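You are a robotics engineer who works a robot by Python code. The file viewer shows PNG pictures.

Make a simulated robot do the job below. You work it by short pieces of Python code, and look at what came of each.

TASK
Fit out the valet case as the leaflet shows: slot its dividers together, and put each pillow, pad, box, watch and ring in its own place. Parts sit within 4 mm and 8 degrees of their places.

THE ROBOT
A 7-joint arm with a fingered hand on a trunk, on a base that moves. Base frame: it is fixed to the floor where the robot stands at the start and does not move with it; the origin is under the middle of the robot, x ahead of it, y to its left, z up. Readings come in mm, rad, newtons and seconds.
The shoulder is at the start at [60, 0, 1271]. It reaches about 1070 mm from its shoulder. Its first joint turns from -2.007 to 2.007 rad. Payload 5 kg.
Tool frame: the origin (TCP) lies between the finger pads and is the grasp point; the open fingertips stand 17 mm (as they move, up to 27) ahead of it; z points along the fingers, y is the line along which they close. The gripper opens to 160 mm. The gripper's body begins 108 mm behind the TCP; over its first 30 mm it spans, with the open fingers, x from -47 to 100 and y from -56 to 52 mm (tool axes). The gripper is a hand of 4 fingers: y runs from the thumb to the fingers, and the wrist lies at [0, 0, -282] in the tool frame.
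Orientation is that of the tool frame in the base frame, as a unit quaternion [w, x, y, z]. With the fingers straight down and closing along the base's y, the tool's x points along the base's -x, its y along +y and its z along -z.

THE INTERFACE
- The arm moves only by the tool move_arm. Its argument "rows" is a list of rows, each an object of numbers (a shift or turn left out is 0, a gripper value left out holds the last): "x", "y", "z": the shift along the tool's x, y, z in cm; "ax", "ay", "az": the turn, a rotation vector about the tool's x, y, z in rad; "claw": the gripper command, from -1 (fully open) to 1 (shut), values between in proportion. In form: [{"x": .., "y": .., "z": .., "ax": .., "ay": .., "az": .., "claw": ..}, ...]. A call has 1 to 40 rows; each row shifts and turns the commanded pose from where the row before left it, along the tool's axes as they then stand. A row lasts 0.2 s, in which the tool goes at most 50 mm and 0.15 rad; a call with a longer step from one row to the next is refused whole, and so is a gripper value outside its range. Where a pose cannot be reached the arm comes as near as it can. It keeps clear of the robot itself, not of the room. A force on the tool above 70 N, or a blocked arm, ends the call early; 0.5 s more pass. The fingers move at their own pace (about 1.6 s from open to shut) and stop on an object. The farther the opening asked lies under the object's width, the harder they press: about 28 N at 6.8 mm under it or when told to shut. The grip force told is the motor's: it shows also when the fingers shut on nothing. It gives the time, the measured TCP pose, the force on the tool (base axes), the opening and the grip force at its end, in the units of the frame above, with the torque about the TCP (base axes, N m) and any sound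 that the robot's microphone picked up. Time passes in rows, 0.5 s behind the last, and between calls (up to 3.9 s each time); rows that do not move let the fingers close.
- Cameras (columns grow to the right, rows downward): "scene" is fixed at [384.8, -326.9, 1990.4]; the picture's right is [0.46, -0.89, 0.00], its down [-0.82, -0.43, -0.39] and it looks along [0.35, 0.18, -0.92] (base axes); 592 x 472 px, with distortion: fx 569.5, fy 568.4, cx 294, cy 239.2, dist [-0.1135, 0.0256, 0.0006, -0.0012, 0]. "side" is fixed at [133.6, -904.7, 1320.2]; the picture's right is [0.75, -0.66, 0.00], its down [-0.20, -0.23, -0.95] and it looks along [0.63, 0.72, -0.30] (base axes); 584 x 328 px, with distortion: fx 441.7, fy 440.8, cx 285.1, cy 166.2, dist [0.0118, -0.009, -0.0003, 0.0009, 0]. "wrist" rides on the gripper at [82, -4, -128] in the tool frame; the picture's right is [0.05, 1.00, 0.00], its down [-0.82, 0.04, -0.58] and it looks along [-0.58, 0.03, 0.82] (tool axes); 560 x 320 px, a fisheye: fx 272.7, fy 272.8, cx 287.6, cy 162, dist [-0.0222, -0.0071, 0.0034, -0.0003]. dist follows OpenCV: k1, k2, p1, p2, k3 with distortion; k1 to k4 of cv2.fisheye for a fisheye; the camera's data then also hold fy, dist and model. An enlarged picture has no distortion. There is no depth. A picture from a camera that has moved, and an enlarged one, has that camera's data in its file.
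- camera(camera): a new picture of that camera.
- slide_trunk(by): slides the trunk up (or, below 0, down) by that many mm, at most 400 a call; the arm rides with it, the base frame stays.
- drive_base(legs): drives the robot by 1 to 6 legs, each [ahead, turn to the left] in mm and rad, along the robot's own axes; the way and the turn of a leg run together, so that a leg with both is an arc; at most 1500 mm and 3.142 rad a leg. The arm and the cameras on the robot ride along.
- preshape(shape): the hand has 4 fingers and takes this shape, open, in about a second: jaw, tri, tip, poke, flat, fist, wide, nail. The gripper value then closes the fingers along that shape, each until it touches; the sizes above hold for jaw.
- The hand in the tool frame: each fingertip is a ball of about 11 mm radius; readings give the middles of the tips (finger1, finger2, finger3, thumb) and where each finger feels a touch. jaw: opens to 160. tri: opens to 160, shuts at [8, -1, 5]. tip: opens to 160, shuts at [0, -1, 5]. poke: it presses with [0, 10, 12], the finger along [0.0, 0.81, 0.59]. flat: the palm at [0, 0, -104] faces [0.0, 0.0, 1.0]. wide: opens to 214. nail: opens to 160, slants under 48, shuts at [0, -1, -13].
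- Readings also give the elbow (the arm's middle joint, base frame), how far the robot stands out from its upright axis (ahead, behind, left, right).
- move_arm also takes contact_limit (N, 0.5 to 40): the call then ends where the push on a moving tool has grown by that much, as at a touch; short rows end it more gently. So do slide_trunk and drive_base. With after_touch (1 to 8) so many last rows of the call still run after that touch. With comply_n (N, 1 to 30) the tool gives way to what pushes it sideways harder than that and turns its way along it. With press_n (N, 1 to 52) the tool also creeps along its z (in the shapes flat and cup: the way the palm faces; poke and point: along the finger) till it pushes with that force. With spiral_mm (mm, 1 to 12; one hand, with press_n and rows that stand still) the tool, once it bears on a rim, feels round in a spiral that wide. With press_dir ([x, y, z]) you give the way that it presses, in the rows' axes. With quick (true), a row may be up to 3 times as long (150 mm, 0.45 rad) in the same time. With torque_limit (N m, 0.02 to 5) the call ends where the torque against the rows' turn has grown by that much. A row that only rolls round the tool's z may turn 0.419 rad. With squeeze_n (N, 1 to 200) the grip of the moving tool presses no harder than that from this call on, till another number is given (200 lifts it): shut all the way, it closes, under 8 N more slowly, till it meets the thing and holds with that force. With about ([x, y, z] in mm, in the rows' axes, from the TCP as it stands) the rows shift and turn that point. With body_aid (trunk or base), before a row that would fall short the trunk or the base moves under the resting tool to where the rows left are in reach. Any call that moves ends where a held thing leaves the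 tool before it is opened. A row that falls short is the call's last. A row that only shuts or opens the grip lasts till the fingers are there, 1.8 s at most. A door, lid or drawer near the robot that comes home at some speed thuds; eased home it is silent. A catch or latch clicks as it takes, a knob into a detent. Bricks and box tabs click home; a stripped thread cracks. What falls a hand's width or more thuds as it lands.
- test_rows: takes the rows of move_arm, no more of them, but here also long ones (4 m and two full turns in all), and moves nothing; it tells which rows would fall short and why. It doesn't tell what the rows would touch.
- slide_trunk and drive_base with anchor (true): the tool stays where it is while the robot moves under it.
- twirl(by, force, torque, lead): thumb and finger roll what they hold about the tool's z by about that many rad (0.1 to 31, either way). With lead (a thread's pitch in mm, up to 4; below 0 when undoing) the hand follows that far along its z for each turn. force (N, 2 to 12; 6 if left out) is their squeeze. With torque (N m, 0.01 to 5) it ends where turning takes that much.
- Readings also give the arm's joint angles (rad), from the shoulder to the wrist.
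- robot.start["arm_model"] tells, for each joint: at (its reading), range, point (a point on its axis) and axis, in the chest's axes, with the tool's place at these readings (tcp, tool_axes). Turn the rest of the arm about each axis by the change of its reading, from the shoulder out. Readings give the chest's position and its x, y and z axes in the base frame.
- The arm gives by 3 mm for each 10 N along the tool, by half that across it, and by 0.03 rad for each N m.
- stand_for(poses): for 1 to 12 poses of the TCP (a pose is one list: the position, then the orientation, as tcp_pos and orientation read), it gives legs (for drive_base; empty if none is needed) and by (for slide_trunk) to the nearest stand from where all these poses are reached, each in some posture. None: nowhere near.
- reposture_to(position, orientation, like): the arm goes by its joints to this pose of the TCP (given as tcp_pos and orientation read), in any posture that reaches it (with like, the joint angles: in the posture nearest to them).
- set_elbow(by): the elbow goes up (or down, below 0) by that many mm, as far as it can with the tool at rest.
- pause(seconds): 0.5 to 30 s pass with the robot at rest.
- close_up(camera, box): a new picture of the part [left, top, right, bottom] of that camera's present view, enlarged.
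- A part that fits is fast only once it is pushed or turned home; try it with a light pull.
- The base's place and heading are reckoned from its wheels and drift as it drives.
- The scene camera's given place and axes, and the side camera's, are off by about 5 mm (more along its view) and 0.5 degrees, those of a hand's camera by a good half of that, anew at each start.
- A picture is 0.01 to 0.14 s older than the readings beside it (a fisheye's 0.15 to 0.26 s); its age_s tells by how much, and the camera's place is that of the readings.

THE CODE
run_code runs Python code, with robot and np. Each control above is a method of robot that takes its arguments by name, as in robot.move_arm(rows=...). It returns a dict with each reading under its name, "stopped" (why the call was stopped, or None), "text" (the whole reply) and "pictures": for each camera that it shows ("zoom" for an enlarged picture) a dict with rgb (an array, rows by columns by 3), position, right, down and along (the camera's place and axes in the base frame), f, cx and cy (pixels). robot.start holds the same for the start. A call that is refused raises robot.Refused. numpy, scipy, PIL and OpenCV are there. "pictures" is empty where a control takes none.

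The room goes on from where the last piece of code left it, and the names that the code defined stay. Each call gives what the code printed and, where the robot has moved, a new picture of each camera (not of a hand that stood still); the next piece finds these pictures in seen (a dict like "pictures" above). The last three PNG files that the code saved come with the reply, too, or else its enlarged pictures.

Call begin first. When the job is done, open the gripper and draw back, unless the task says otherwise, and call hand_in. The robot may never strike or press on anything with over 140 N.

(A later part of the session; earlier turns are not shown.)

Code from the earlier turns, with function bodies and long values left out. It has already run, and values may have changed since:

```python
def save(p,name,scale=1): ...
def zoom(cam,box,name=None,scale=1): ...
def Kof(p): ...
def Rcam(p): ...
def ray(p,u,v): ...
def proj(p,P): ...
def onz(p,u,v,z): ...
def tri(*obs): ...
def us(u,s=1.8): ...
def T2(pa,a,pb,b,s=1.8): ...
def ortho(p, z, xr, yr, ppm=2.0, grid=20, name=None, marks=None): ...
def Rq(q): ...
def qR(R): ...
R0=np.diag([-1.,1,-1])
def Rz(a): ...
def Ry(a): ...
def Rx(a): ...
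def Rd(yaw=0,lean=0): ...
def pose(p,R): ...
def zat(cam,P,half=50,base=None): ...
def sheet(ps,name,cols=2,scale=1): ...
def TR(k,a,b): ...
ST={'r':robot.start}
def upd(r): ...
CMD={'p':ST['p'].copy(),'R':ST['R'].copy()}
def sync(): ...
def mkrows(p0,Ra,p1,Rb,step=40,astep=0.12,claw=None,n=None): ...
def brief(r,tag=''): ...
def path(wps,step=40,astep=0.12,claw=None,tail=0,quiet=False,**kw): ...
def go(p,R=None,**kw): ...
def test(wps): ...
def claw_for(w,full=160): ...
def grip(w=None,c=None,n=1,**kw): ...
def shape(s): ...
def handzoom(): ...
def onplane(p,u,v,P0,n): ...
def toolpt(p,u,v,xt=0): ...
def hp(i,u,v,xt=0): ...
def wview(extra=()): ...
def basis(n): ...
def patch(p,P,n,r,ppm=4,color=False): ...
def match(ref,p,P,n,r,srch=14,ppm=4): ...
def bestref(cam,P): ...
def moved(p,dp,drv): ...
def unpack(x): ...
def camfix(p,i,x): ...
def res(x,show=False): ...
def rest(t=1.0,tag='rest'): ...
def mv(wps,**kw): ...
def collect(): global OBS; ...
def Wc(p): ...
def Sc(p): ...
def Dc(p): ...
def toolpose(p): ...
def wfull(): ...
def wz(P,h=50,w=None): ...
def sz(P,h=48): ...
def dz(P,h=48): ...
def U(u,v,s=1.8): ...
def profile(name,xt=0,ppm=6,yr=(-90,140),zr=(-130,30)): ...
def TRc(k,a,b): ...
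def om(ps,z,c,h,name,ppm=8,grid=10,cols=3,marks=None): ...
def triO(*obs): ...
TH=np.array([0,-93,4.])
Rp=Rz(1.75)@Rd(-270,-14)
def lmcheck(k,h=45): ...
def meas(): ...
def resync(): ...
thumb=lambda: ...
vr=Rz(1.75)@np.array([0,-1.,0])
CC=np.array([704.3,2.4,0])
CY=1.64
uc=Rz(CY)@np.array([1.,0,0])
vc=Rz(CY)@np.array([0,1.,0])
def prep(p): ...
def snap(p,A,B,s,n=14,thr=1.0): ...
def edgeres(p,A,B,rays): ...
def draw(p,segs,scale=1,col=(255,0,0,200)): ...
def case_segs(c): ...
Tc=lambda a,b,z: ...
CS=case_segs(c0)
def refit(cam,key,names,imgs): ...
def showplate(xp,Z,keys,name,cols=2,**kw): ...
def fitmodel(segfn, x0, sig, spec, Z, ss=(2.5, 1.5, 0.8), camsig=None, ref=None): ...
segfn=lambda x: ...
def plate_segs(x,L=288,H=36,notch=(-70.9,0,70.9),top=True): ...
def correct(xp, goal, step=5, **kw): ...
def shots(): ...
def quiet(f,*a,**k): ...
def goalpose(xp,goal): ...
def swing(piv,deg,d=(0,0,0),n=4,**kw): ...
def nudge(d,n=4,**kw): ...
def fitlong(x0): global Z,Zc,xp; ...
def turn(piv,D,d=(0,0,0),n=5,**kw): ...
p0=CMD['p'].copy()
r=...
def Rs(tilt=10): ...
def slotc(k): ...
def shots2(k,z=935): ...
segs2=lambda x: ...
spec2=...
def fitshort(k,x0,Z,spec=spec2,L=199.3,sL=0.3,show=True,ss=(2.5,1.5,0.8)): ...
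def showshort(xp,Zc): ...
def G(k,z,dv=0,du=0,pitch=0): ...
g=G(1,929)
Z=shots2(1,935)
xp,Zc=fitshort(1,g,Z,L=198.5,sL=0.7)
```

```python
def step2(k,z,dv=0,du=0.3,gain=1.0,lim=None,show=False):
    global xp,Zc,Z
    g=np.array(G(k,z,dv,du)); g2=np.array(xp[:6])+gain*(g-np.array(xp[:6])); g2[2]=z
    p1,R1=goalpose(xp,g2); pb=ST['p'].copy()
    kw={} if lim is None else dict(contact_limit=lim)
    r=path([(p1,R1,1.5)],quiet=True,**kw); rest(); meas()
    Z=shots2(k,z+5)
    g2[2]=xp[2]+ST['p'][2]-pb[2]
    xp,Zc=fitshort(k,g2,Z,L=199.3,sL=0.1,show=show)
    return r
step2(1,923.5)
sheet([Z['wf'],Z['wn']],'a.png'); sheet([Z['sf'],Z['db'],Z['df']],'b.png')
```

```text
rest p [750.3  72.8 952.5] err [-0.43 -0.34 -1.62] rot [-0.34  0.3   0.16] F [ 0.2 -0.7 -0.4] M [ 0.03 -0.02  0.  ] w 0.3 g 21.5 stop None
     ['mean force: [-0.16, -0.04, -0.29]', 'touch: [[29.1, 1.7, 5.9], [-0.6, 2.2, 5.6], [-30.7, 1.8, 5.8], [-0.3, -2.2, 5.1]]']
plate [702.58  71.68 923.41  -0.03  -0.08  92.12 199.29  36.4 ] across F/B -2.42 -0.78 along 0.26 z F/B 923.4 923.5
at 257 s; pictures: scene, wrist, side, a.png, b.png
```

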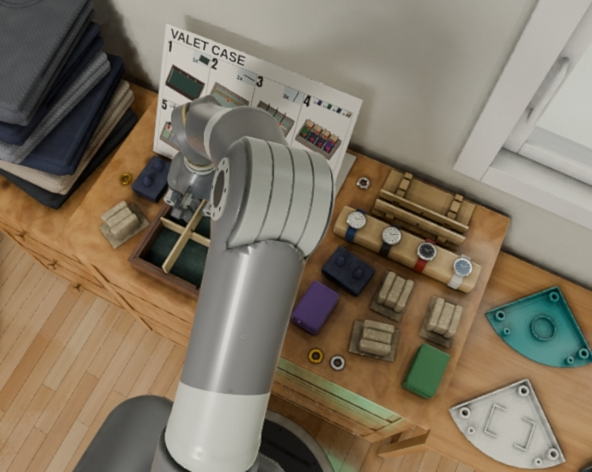

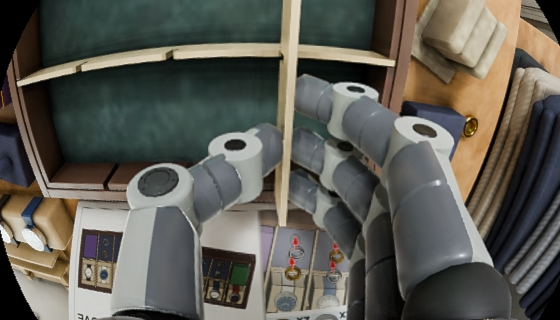

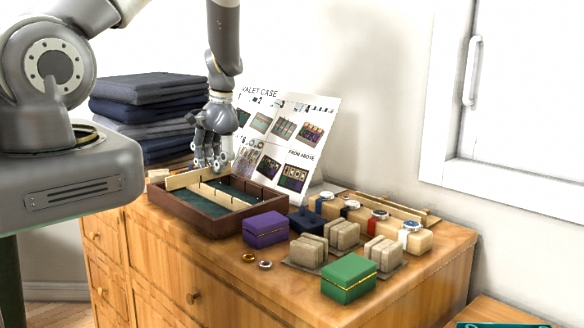

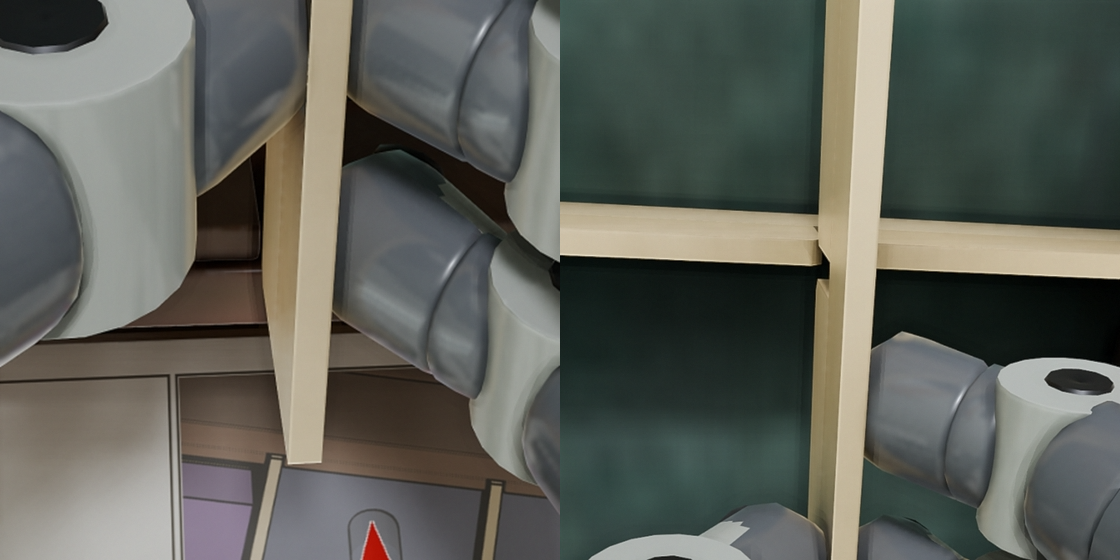

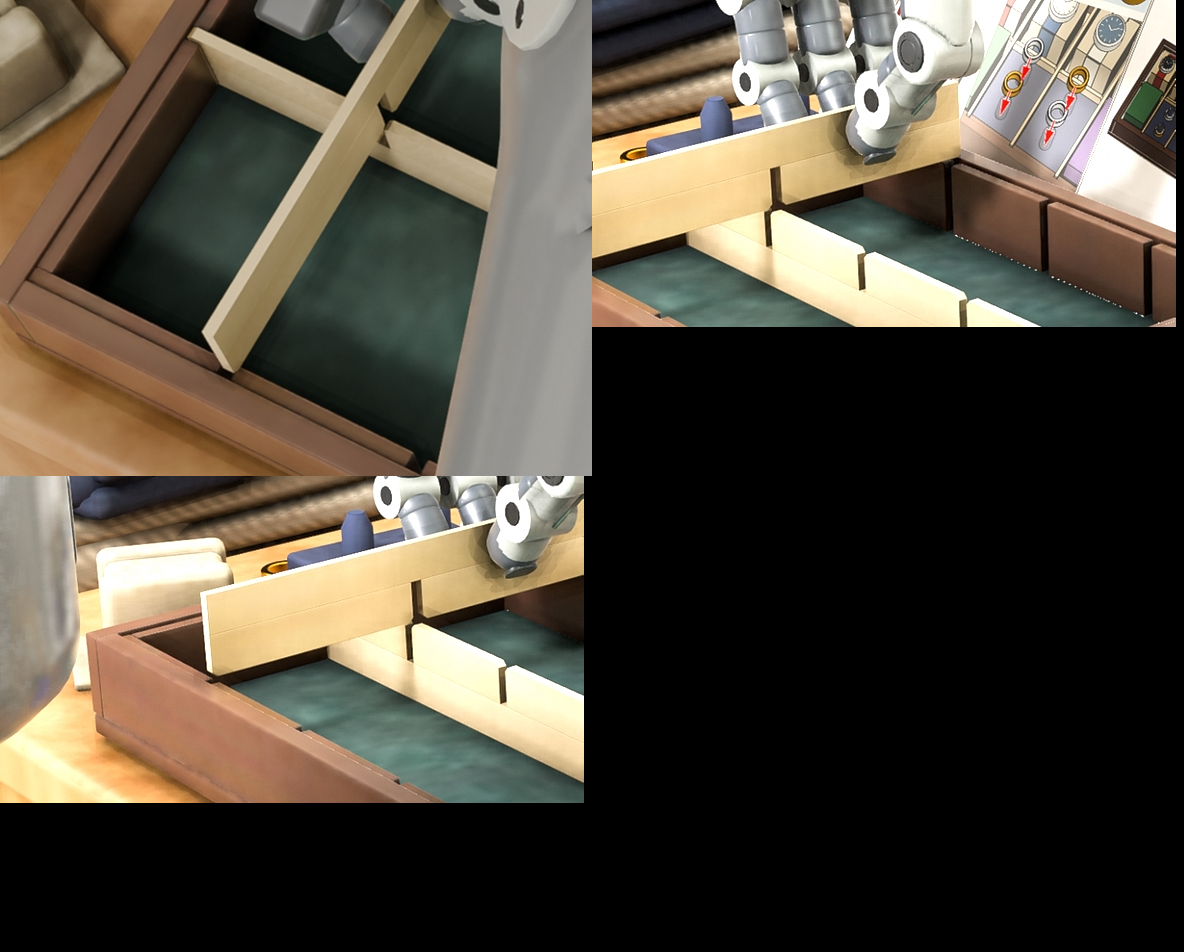

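```python
def errs(k):
    d=xp[:3]-slotc(k); da=np.radians(xp[5]-CY-90)*97
    return d@vc-da,d@vc+da,d@uc
def trim(k,z,tol=0.55,dv=0.0,n=5,gain=0.7):
    for i in range(n):
        f,b,al=errs(k)
        if max(abs(f-dv),abs(b-dv))<tol and abs(al-0.3)<0.9: return True
        # yaw and shift only
        dyaw=-(xp[5]-CY-90)*gain; d=-(vc*((f+b)/2-dv)+uc*(al-0.3))*gain+np.array([0,0,(z-xp[2])])
        pb=ST['p'].copy(); quiet(turn,xp[:3],Rz(dyaw),d,n=3); rest(0.8); meas()
        refit2(k,[*(xp[:3]+d),xp[3],xp[4],xp[5]+dyaw])
    return False
def refit2(k,x0):
    global xp,Zc,Z
    Z=shots2(k,x0[2]+5); xp,Zc=fitshort(k,x0,Z,L=199.3,sL=0.1,show=False)
ok=trim(1,922.8); print(ok)
if ok:
    pb=ST['p'].copy(); nudge((0,0,-5),n=5); rest(); meas(); refit2(1,[*(xp[:3]+np.array([0,0,-5])),*xp[3:6]])
sheet([Z['wf'],Z['wn']],'a.png'); sheet([Z['sf'],Z['db'],Z['df']],'b.png')
```

```text
rest p [750.5  73.6 953.1] err [-0.23 -0.38 -0.41] rot [ 0.11 -0.    0.01] F [-0.3  0.4  0.3] M [ 0.01 -0.01  0.04] w 0.3 g 21.9 stop None
     ['mean force: [-0.05, 0.22, -0.32]', 'touch: [[29.3, 2.0, 5.0], [-0.8, 1.8, 3.7], [-30.2, 2.0, 5.5], [-0.3, -1.6, 4.5]]']
plate [702.64  73.4  922.83  -0.51  -0.3   91.6  199.29  36.41] across F/B 0.18 0.05 along 0.38 z F/B 922.0 923.7
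True
nudge p [750.1  74.4 948.5] err [-0.63  0.42 -0.01] rot [ 0.11 -0.    0.01] F [-0.4 -0.7  0.3] M [-0.02  0.01  0.  ] w 0.3 g 22.0 stop None
     ['touch: [[30.0, 1.5, 5.3], [-0.2, 2.0, 5.5], [-30.0, 0.6, 5.3], [0.3, -2.6, 4.7]]', "joints allow a turn about the tool's z of: [5.585, -2.269]"]
rest p [750.2  74.4 948.5] err [-0.53  0.42 -0.01] rot [ 0.11 -0.    0.01] F [-0.6  0.4 -0.2] M [-0.04  0.    0.  ] w 0.3 g 22.4 stop None
     ['mean force: [0.06, -0.36, -0.05]', 'touch: [[29.9, 1.2, 4.9], [0.2, 2.2, 5.6], [-30.5, 1.1, 4.8], [-0.2, -2.1, 4.3]]']
plate [702.28  73.9  918.19  -0.5    0.09  91.62 199.29  36.4 ] across F/B 0.66 0.59 along 0.03 z F/B 917.3 919.0
at 261 s; pictures: scene, wrist, side, a.png, b.png
```

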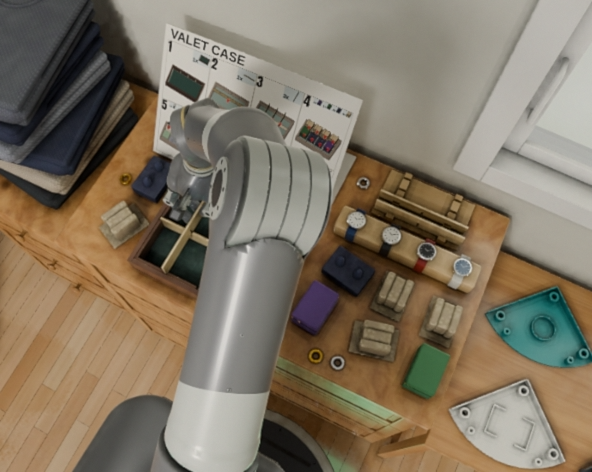

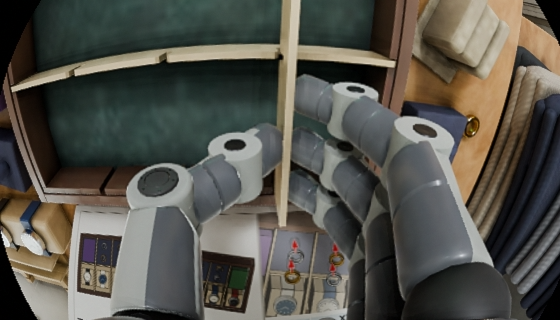

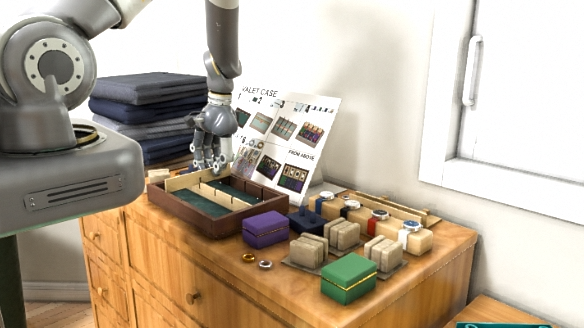

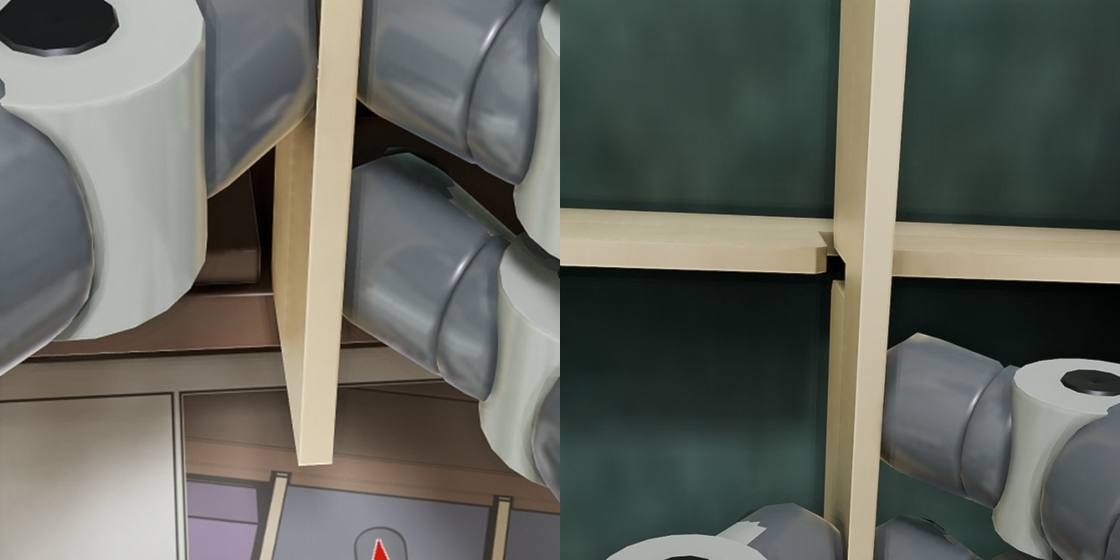

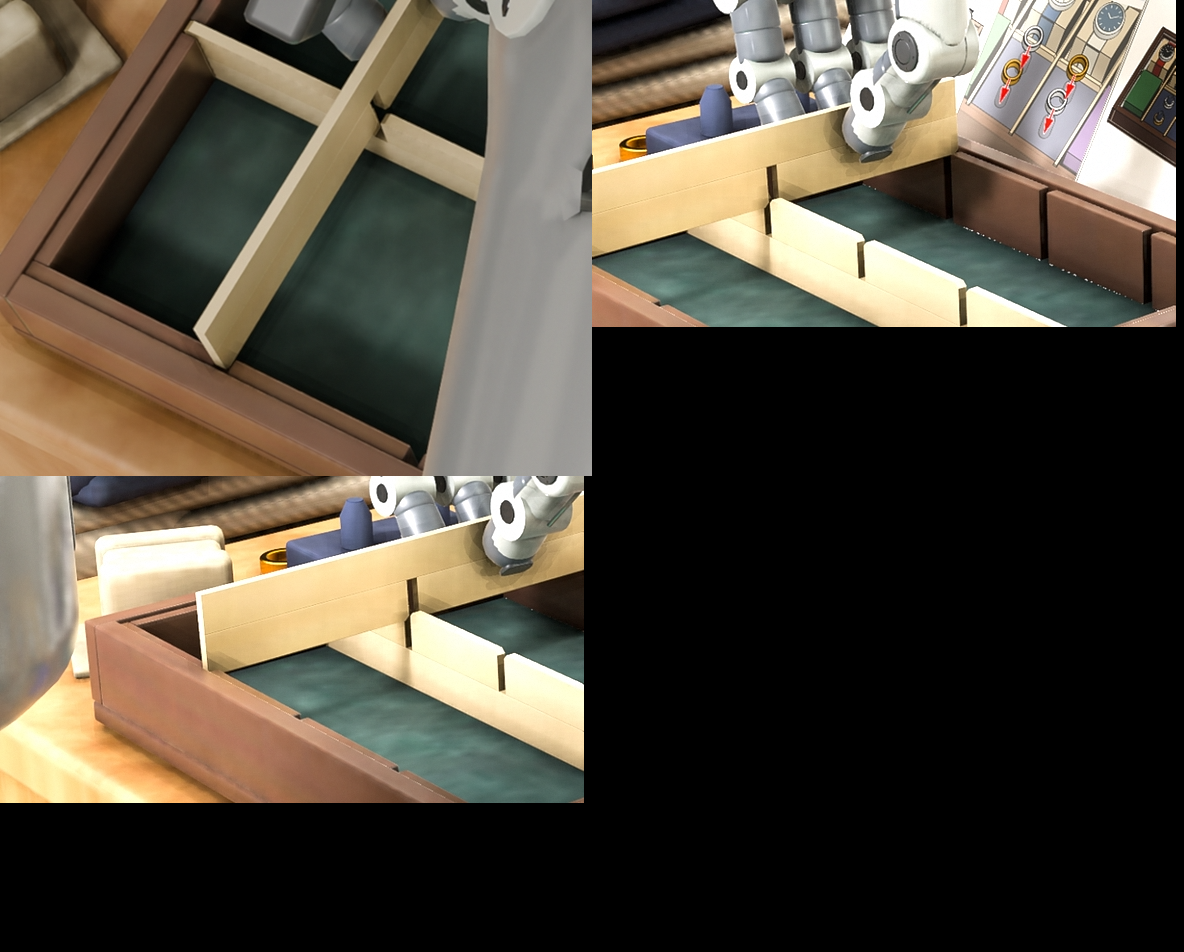

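```python
import re
def mforce(r):
    return np.array(r.get('mean force',r['wrist_force']),float)
def sink(steps,fmax=2.5,lat=(0,0,0)):
    tot=0
    for s in steps:
        rows=mkrows(CMD['p'],CMD['R'],CMD['p']+np.array([0,0,-s])+np.array(lat),CMD['R'],n=max(2,int(np.ceil(s/1.5))))+[{'x':0}]*4
        r=upd(robot.move_arm(rows=rows)); CMD['p']=CMD['p']+np.array([0,0,-s])+np.array(lat); tot+=s
        F=mforce(r); print('sink',tot,ST['p'],'F',F,'M',r['moment'],r['stopped'])
        if np.linalg.norm(F)>fmax or r['stopped']: return False
    return True
z0=xp[2]; pb=ST['p'].copy()
ok=sink([3],lat=-vc*0.4) and sink([4,4,3,3,3,4,4,3,2,1.5,1.5])
rest(); meas(); refit2(1,[*(xp[:2]),z0+ST['p'][2]-pb[2],*xp[3:6]])
sheet([Z['wf'],Z['wn']],'a.png'); sheet([Z['sf'],Z['db'],Z['df']],'b.png')
```

```text
sink 3 [749.2  74.5 945.2] F [-0.17  0.15 -0.12] M [-0.02, -0.04, -0.02] None
sink 4 [750.6  74.7 942.2] F [ 0.12  0.15 -0.03] M [-0.02, 0.0, -0.01] None
sink 8 [750.3  75.9 936.4] F [-0.9   0.01 -0.15] M [0.01, 0.03, 0.0] None
sink 11 [751.   74.7 935.4] F [-2.61 -0.47  0.99] M [-0.06, 0.03, 0.0] None
rest p [751.   74.6 935.4] err [0.26 1.02 0.89] rot [-0.11 -0.12  0.01] F [-2.8  0.2  0.5] M [-0.03  0.01 -0.01] w 0.3 g 22.0 stop None
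     ['mean force: [-2.37, -0.11, 0.23]', 'touch: [[30.3, 2.1, 5.4], [-0.4, 1.8, 4.3], [-30.5, 1.4, 4.9], [-0.3, -2.1, 5.3]]']
plate [702.7   73.65 904.05  -0.15  -0.13  91.57 199.28  36.33] across F/B 0.48 0.25 along 0.44 z F/B 903.8 904.3
at 267 s; pictures: scene, wrist, side, a.png, b.png
```

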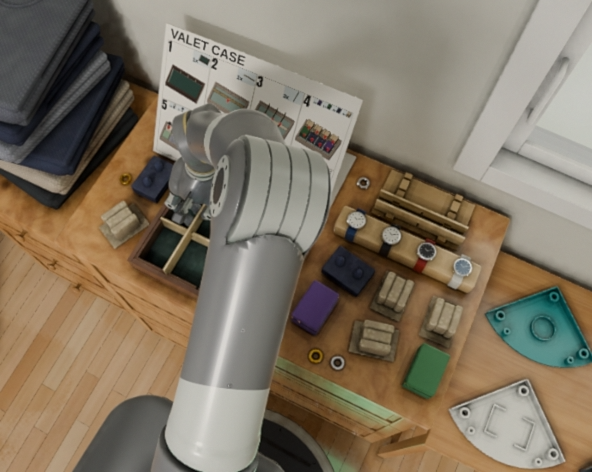

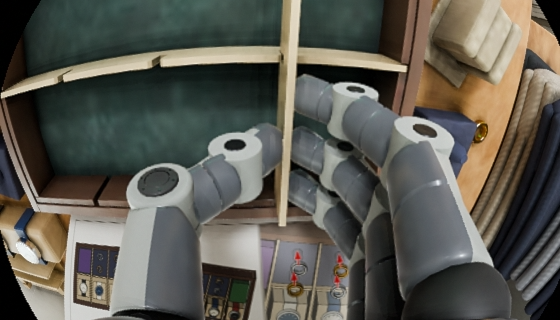

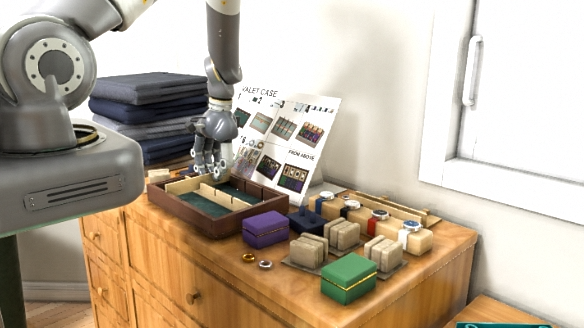

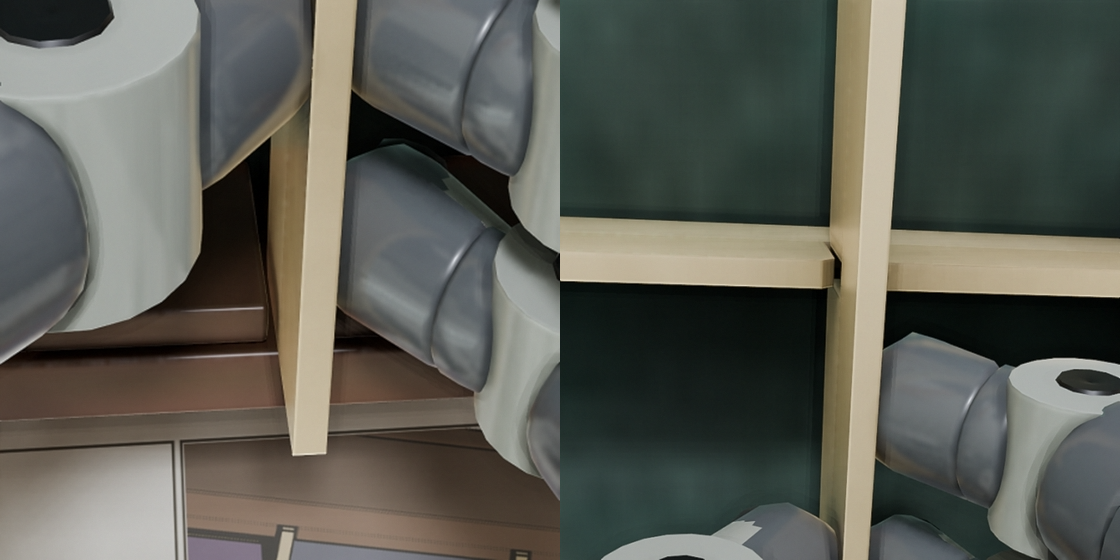

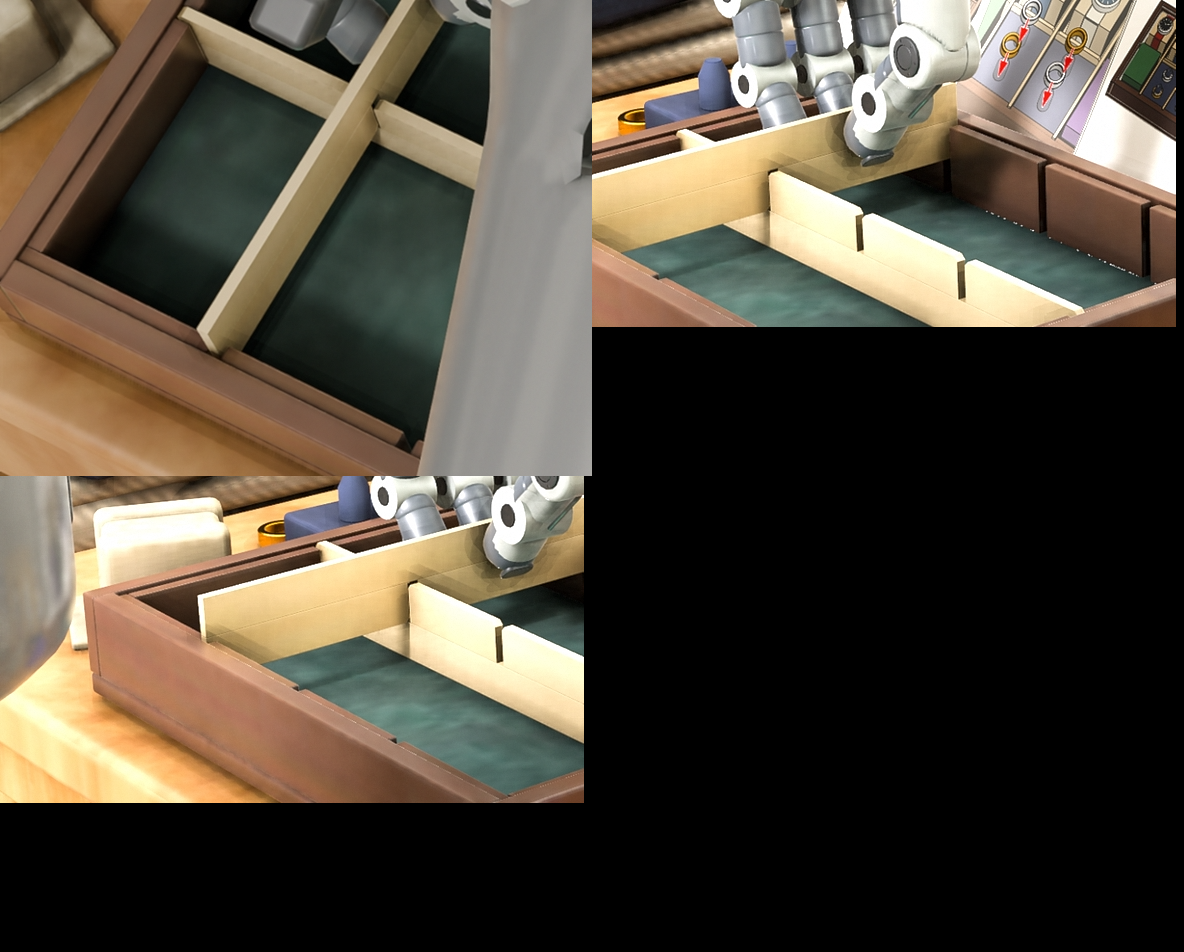

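```python
def sink(steps,fmax=3.0,k=0.3):
    tot=0; F=mforce(ST['r'])
    for s in steps:
        lat=np.array([F[0],F[1],0])*k*(np.hypot(F[0],F[1])>0.7); lat=np.clip(lat,-1,1)
        d=np.array([0,0,-s])+lat
        rows=mkrows(CMD['p'],CMD['R'],CMD['p']+d,CMD['R'],n=max(2,int(np.ceil(s/1.5))))+[{'x':0}]*4
        r=upd(robot.move_arm(rows=rows)); CMD['p']=CMD['p']+d; tot+=s
        F=mforce(r); print('sink',tot,ST['p'],'F',F,'M',r['moment'],r['stopped'])
        if F[2]>fmax or np.hypot(F[0],F[1])>7 or r['stopped']: return False
    return True
z0=xp[2]; pb=ST['p'].copy()
ok=sink([1.5,2,3,4,4,3,1.5,1.5,1])
rest(); meas(); refit2(1,[*(xp[:2]),z0+ST['p'][2]-pb[2],*xp[3:6]])
sheet([Z['wf'],Z['wn']],'a.png'); sheet([Z['sf'],Z['db'],Z['df']],'b.png')
```

```text
sink 1.5 [750.7  73.7 931.7] F [-1.52  0.22  0.09] M [0.0, -0.04, 0.06] None
sink 3.5 [751.2  73.8 931. ] F [-0.28 -0.23 -0.12] M [0.02, 0.02, -0.01] None
sink 6.5 [750.   74.  929.3] F [ 0.26 -0.08 -0.11] M [-0.01, -0.02, 0.05] None
sink 10.5 [751.1  73.8 923.2] F [-1.1   1.95  0.21] M [0.0, 0.0, -0.01] None
sink 14.5 [749.7  73.6 918.9] F [-1.26  1.81  0.49] M [0.01, 0.01, 0.0] None
sink 17.5 [749.3  74.5 916.6] F [ 0.13 -0.07 -0.13] M [0.0, -0.04, -0.04] None
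sink 19.0 [749.8  73.3 917.7] F [0.18 0.44 0.09] M [-0.03, 0.04, 0.0] None
sink 20.5 [747.7  74.1 915.6] F [ 0.71 -0.47  2.89] M [0.02, 0.04, 0.0] None
sink 21.5 [747.7  74.2 915.4] F [ 0.82 -0.41  7.08] M [0.0, 0.06, 0.01] None
rest p [747.7  74.2 915.4] err [-1.38 -0.4   2.39] rot [ 0.12 -0.12 -0.  ] F [ 1.6 -0.9  6.7] M [-0.02  0.05 -0.02] w 0.3 g 21.8 stop None
     ['mean force: [0.7, -0.34, 7.13]', 'touch: [[30.1, 1.7, 5.0], [0.5, 1.9, 5.0], [-29.9, 1.2, 5.0], [-0.7, -2.0, 5.3]]']
plate [702.25  73.06 886.13   0.05  -0.15  91.7  199.25  36.2 ] across F/B -0.31 -0.12 along -0.02 z F/B 886.2 886.0
at 280 s; pictures: scene, wrist, side, a.png, b.png
```

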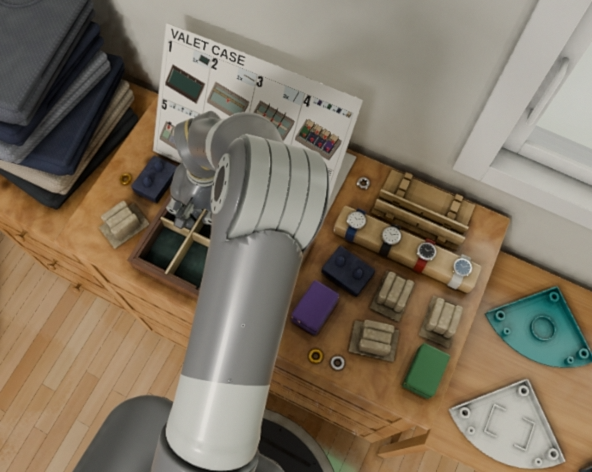

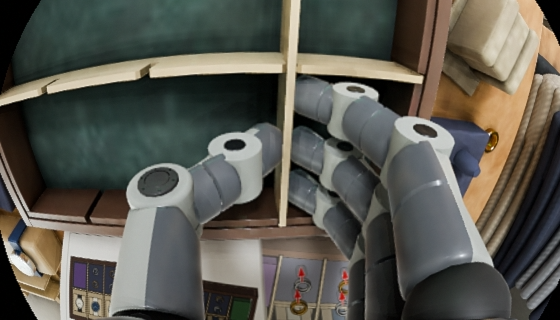

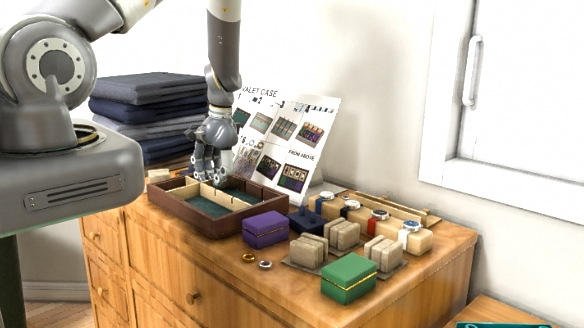

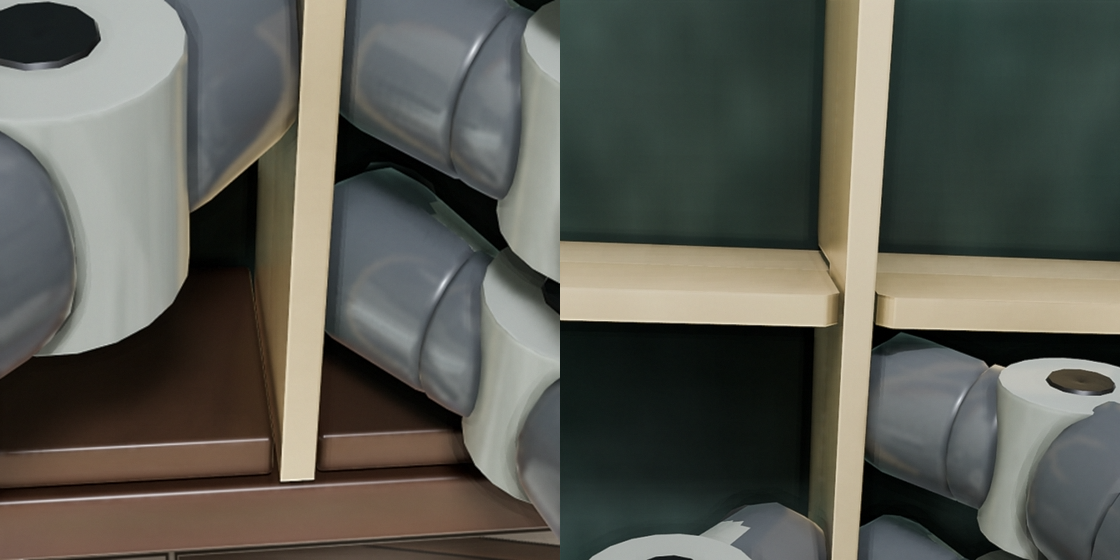

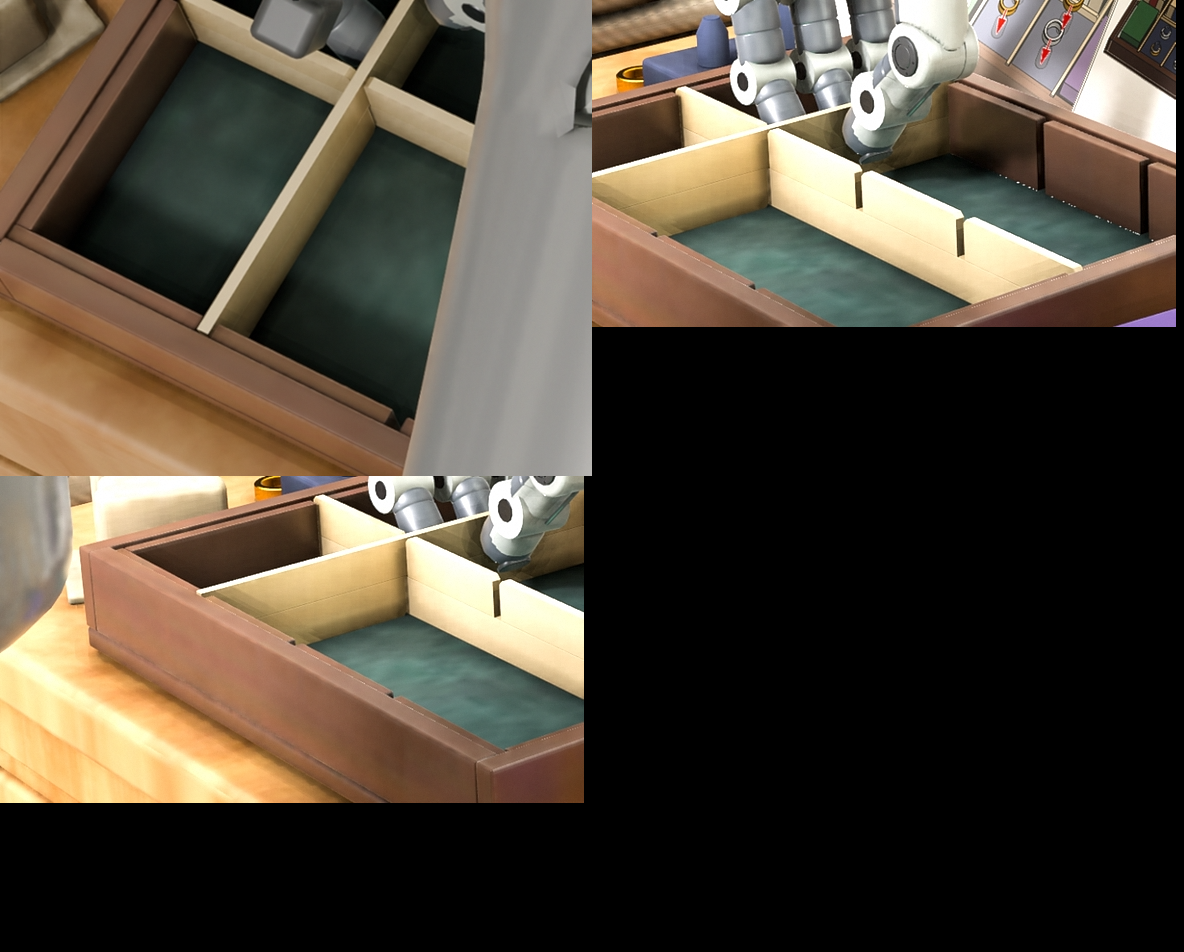

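```python
def release_up(w=18,h=110):
    nudge((0,0,1.2),n=2); grip(w,n=2)
    p0=CMD['p'].copy()
    mv([(p0+np.array([0,0,25]),None,8),(p0+np.array([0,0,h]),None,30)])
release_up(); resync()
mv([((720,-150,1050),Rd(-30)),((800,-300,1060),Rd(-140)),((850,-300,1040),Rd(-268))],claw=-1)
def thumb_to(P,**kw): return (np.array(P,float)-Rp@TH,Rp)
mv([thumb_to((981.5,-215,965))]); resync()
Zs=wz((975,-260,914),90)
ortho(Zs,914,(920,1040),(-340,-180),5,10,'a.png');
```

```text
nudge p [747.7  74.  915.5] err [-1.38 -0.6   1.29] rot [ 0.   -0.12  0.  ] F [0.1 0.4 5. ] M [0.   0.05 0.03] w 0.3 g 21.7 stop None
     ['touch: [[30.0, 2.1, 4.6], [-0.3, 1.1, 5.0], [-30.2, 1.3, 4.7], [0.2, -2.0, 5.3]]', "joints allow a turn about the tool's z of: [5.411, -2.269]"]
grip p [747.7  74.1 915.5] err [-1.38 -0.5   1.29] rot [ 0.   -0.12  0.  ] F [-0.3  0.   0.3] M [ 0.    0.05 -0.05] w 17.5 g 0.1 stop None
     ['mean force: [0.12, -0.3, 0.31]', "joints allow a turn about the tool's z of: [5.411, -2.269]"]
at p [ 744.6   76.3 1025.3] err [-4.48  1.7   1.09] rot [-0.24  0.22 -0.08] F [-0.3  0.2 -0.3] M [-0.03  0.    0.01] w 17.6 g 0.0 stop None
     ['mean force: [0.12, -0.06, 0.23]']
resync [ 744.53   76.23 1026.1 ] e [-4.55  1.63  1.89] [-0.2   0.15 -0.1 ]
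at p [ 855.9 -301.4 1037.5] err [ 5.9 -1.4 -2.5] rot [ 0.16  0.16 -0.06] F [ 0.5 -0.1  0.2] M [-0.02  0.04  0.01] w 159.8 g 0.1 stop None
     ['mean force: [0.19, 0.18, 0.08]']
at p [ 895.2 -220.8  989.7] err [ 2.93 -3.07 -1.68] rot [ 0.08 -0.03  0.2 ] F [-0.8  0.6  0.2] M [-0.01 -0.03  0.  ] w 159.8 g 0.1 stop None
     ['mean force: [-0.04, -0.09, -0.2]']
resync [ 895.3  -220.85  989.32] e [ 3.03 -3.12 -2.06] [0.06 0.03 0.14]
at 298 s; pictures: scene, wrist, side, a.png
```

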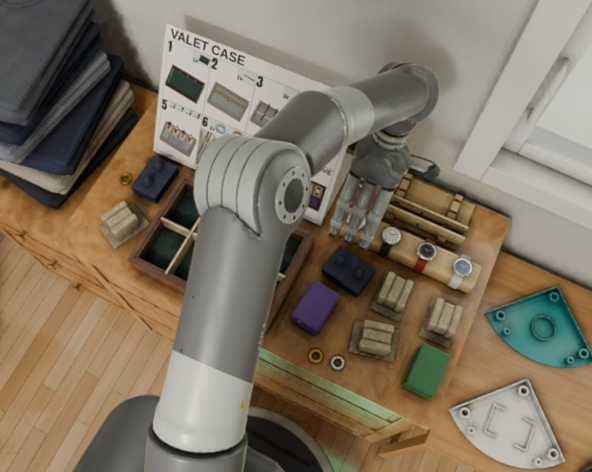

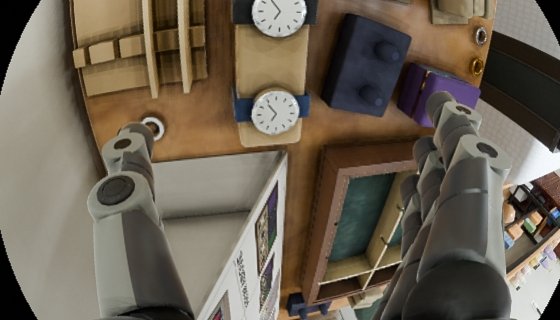

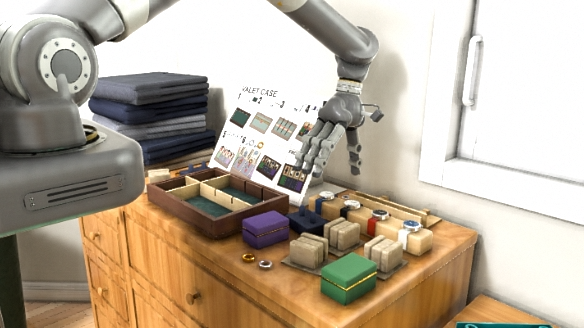

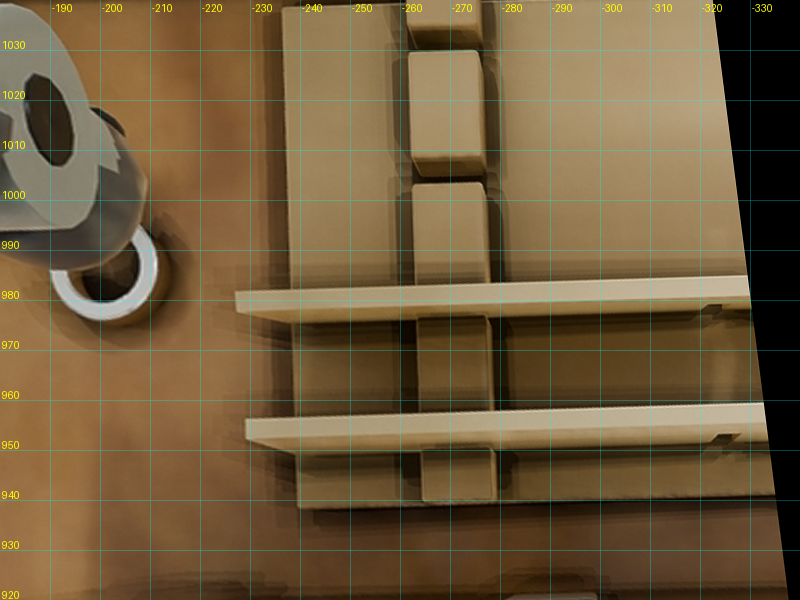

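```python
def push_lane(x,yend,dist):
    y0=yend+11.5+8
    mv([thumb_to((x-0.5,y0,935))]); resync()
    r=path([(*thumb_to((x-0.5,y0,908)),5)],contact_limit=3,quiet=True); rest(); resync()
    print('thumb',thumb()); assert not r['stopped']
    end=np.array([x,yend+11.5,908])+vr*dist
    r=path([(*thumb_to(end),5)],contact_limit=3,quiet=True); rest(); meas(); print('thumb',thumb())
    p1=CMD['p'].copy()
    mv([(p1-vr*5,None,5),(p1-vr*5+np.array([0,0,32]),None,10)])
push_lane(981,-227,75)
push_lane(954.7,-229,20)
p1=CMD['p'].copy(); mv([(p1+np.array([0,-50,50]),None)]); meas()
save(dz((985,-400,910),70),'a.png',1.7)
```

```text
at p [ 892.  -208.1  960.6] err [ 0.73  2.13 -0.78] rot [ 0.08 -0.03  0.2 ] F [ 0.1 -0.1  0.3] M [ 0.02 -0.03  0.01] w 159.8 g 0.0 stop None
     ['mean force: [0.11, 0.11, -0.05]']
resync [ 891.94 -207.81  959.76] e [ 0.67  2.42 -1.62] [0.06 0.01 0.18]
rest p [ 892.6 -211.   933.9] err [ 1.33 -0.77 -0.48] rot [ 0.08 -0.03  0.2 ] F [0.7 0.1 0.2] M [-0.01  0.06 -0.01] w 159.8 g 0.1 stop None
     ['mean force: [0.0, -0.06, -0.29]']
resync [ 892.63 -211.05  934.59] e [ 1.36 -0.82  0.21] [0.09 0.01 0.13]
thumb [ 982.2  -208.37  907.9 ]
rest p [ 893.  -291.1  935.1] err [-1.06  2.09  0.72] rot [ 0.01 -0.02 -0.36] F [-0.5  0.4  0. ] M [0.   0.03 0.  ] w 159.8 g 0.0 stop None
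     ['mean force: [0.06, -0.05, -0.14]']
thumb [ 981.69 -289.88  908.25]
at p [ 893.6 -288.   967.9] err [-0.31  0.19  1.52] rot [ 0.01 -0.02 -0.36] F [ 0.3 -0.1 -0.1] M [-0.01  0.01 -0.01] w 159.8 g 0.0 stop None
     ['mean force: [-0.03, -0.25, -0.03]']
at p [ 866.  -208.9  962.1] err [1.03 3.33 0.72] rot [ 0.17 -0.02 -0.38] F [-0.4 -0.6  0.4] M [0.   0.01 0.  ] w 159.8 g 0.0 stop None
     ['mean force: [-0.03, -0.11, 0.06]']
resync [ 864.62 -209.17  962.61] e [-0.35  3.06  1.23] [ 0.12 -0.05 -0.42]
rest p [ 864.4 -211.9  935.2] err [-0.57  0.33  0.82] rot [-0.2  -0.11 -0.09] F [ 0.1  0.2 -0.7] M [ 0.01 -0.01  0.  ] w 159.8 g 0.1 stop None
     ['mean force: [0.13, -0.26, 0.0]']
resync [ 864.56 -212.16  934.27] e [-0.41  0.07 -0.11] [-0.28 -0.08 -0.04]
thumb [ 954.17 -209.92  907.7 ]
rest p [ 866.4 -241.   934.2] err [ 0.32 -0.78 -0.18] rot [-0.2  -0.11 -0.09] F [-0.7  0.2 -0.2] M [0.01 0.01 0.01] w 159.8 g 0.0 stop None
     ['mean force: [0.03, 0.17, -0.03]']
thumb [ 956.33 -238.74  907.65]
at p [ 866.4 -237.9  964.9] err [ 0.47 -2.68 -1.48] rot [-0.19 -0.1  -0.01] F [ 0.8 -0.3 -0.3] M [ 0.   -0.02  0.  ] w 159.8 g 0.0 stop None
     ['mean force: [-0.21, 0.06, -0.06]']
at p [ 868.8 -288.8 1015.6] err [ 2.87 -3.58 -0.78] rot [-0.2  -0.11 -0.09] F [ 0.2 -0.5 -0.2] M [-0.02  0.   -0.01] w 159.8 g 0.0 stop None
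     ['mean force: [0.05, 0.12, 0.06]']
at 321 s; pictures: scene, wrist, side, a.png
```

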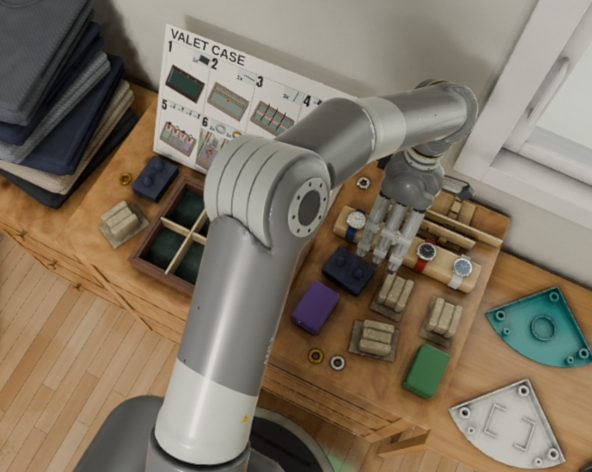

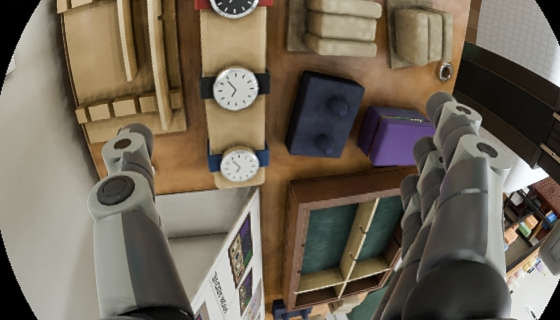

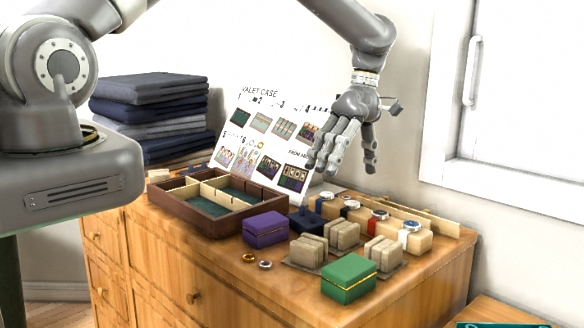

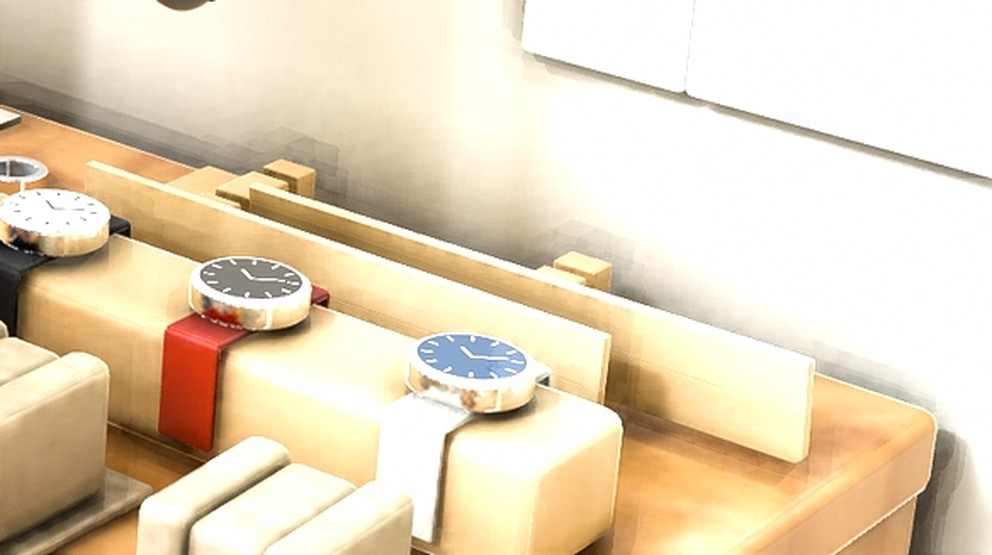

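```python
resync()
Zs=wz((985,-320,914),90); ortho(Zs,914,(920,1040),(-400,-240),4,10,'a.png');
mv([thumb_to((983,-283,960))]); resync()
mv([thumb_to((983,-283,935))]); resync()
r=path([(*thumb_to((983,-283,908.5)),5)],contact_limit=3,quiet=True); rest(); resync(); print(thumb()); assert not r['stopped']
r=path([(*thumb_to((983.7,-302.5,908.5)),4)],contact_limit=3,quiet=True); rest(); meas(); print(thumb())
p1=CMD['p'].copy()
mv([(p1-vr*5,None,5),(p1-vr*5+np.array([0,0,32]),None,10),(p1+np.array([-10,0,90]),None)])
mv([((880,-330,1040),Rd(-250)),((880,-330,1040),Rd(-170)),((920,-400,1030),Rd(-88.25))],claw=claw_for(14))
Rg=Rz(1.7)@Rd(-90,7)
mv([((988,-420,985),Rg)]); resync()
Zs=wz((988,-440,914),110); ortho(Zs,914,(920,1040),(-530,-350),5,10,'b.png');
save(dz((985,-440,910),50),'c.png',1.7)
```

```text
resync [ 869.14 -288.25 1015.96] e [ 3.21 -3.03 -0.42] [-0.24 -0.08 -0.01]
at p [ 893.9 -286.7  986.3] err [ 0.13 -0.97 -0.08] rot [0.13 0.21 0.03] F [ 0.6 -0.4  0.8] M [-0.02  0.01 -0.01] w 159.8 g 0.0 stop None
     ['mean force: [-0.05, 0.09, 0.13]']
resync [ 892.97 -286.66  986.02] e [-0.8  -0.93 -0.36] [ 0.16  0.15 -0.05]
at p [ 893.  -284.7  960.4] err [-0.77  1.03 -0.98] rot [0.14 0.22 0.11] F [ 0.4 -0.6 -0.3] M [0.01 0.03 0.01] w 159.8 g 0.0 stop None
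     ['mean force: [-0.01, 0.18, 0.12]']
resync [ 892.4  -284.09  961.09] e [-1.37  1.64 -0.29] [ 0.21  0.19 -0.01]
rest p [ 894.6 -284.3  934.4] err [ 0.83  1.43 -0.48] rot [-0.26 -0.04  0.08] F [0.1 0.1 0. ] M [0.   0.   0.02] w 159.8 g 0.0 stop None
     ['mean force: [-0.13, 0.14, 0.35]']
resync [ 893.95 -284.37  934.55] e [ 0.18  1.36 -0.33] [-0.3   0.    0.05]
[ 983.52 -282.    907.86]
rest p [ 895.  -306.8  935.3] err [ 0.53 -1.57  0.42] rot [-0.02 -0.43  0.05] F [0.1 0.7 0.6] M [-0.01 -0.02  0.02] w 159.8 g 0.1 stop None
     ['mean force: [0.03, 0.15, -0.11]']
[ 985.17 -304.82  908.56]
at p [ 881.9 -307.7 1022.1] err [-2.57 -2.47 -2.78] rot [ 0.22 -0.19  0.02] F [-0.4  1.1 -1. ] M [0.04 0.01 0.02] w 159.8 g 0.0 stop None
     ['mean force: [0.06, -0.24, 0.0]']
at p [ 918.9 -401.7 1031.4] err [-1.1 -1.7  1.4] rot [ 0.24 -0.08 -0.13] F [ 0.6 -0.6 -0.2] M [0.   0.   0.02] w 13.5 g 0.0 stop None
     ['mean force: [0.06, 0.01, 0.2]']
at p [ 989.2 -421.5  984.1] err [ 1.2 -1.5 -0.9] rot [ 0.04 -0.13  0.25] F [-0.6  0.2  0.3] M [-0.03  0.    0.01] w 13.6 g 0.0 stop None
     ['mean force: [-0.12, -0.06, -0.07]']
resync [ 988.85 -422.27  983.46] e [ 0.85 -2.27 -1.54] [ 0.13 -0.24  0.17]
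at 341 s; pictures: scene, wrist, side, a.png, b.png, c.png
```

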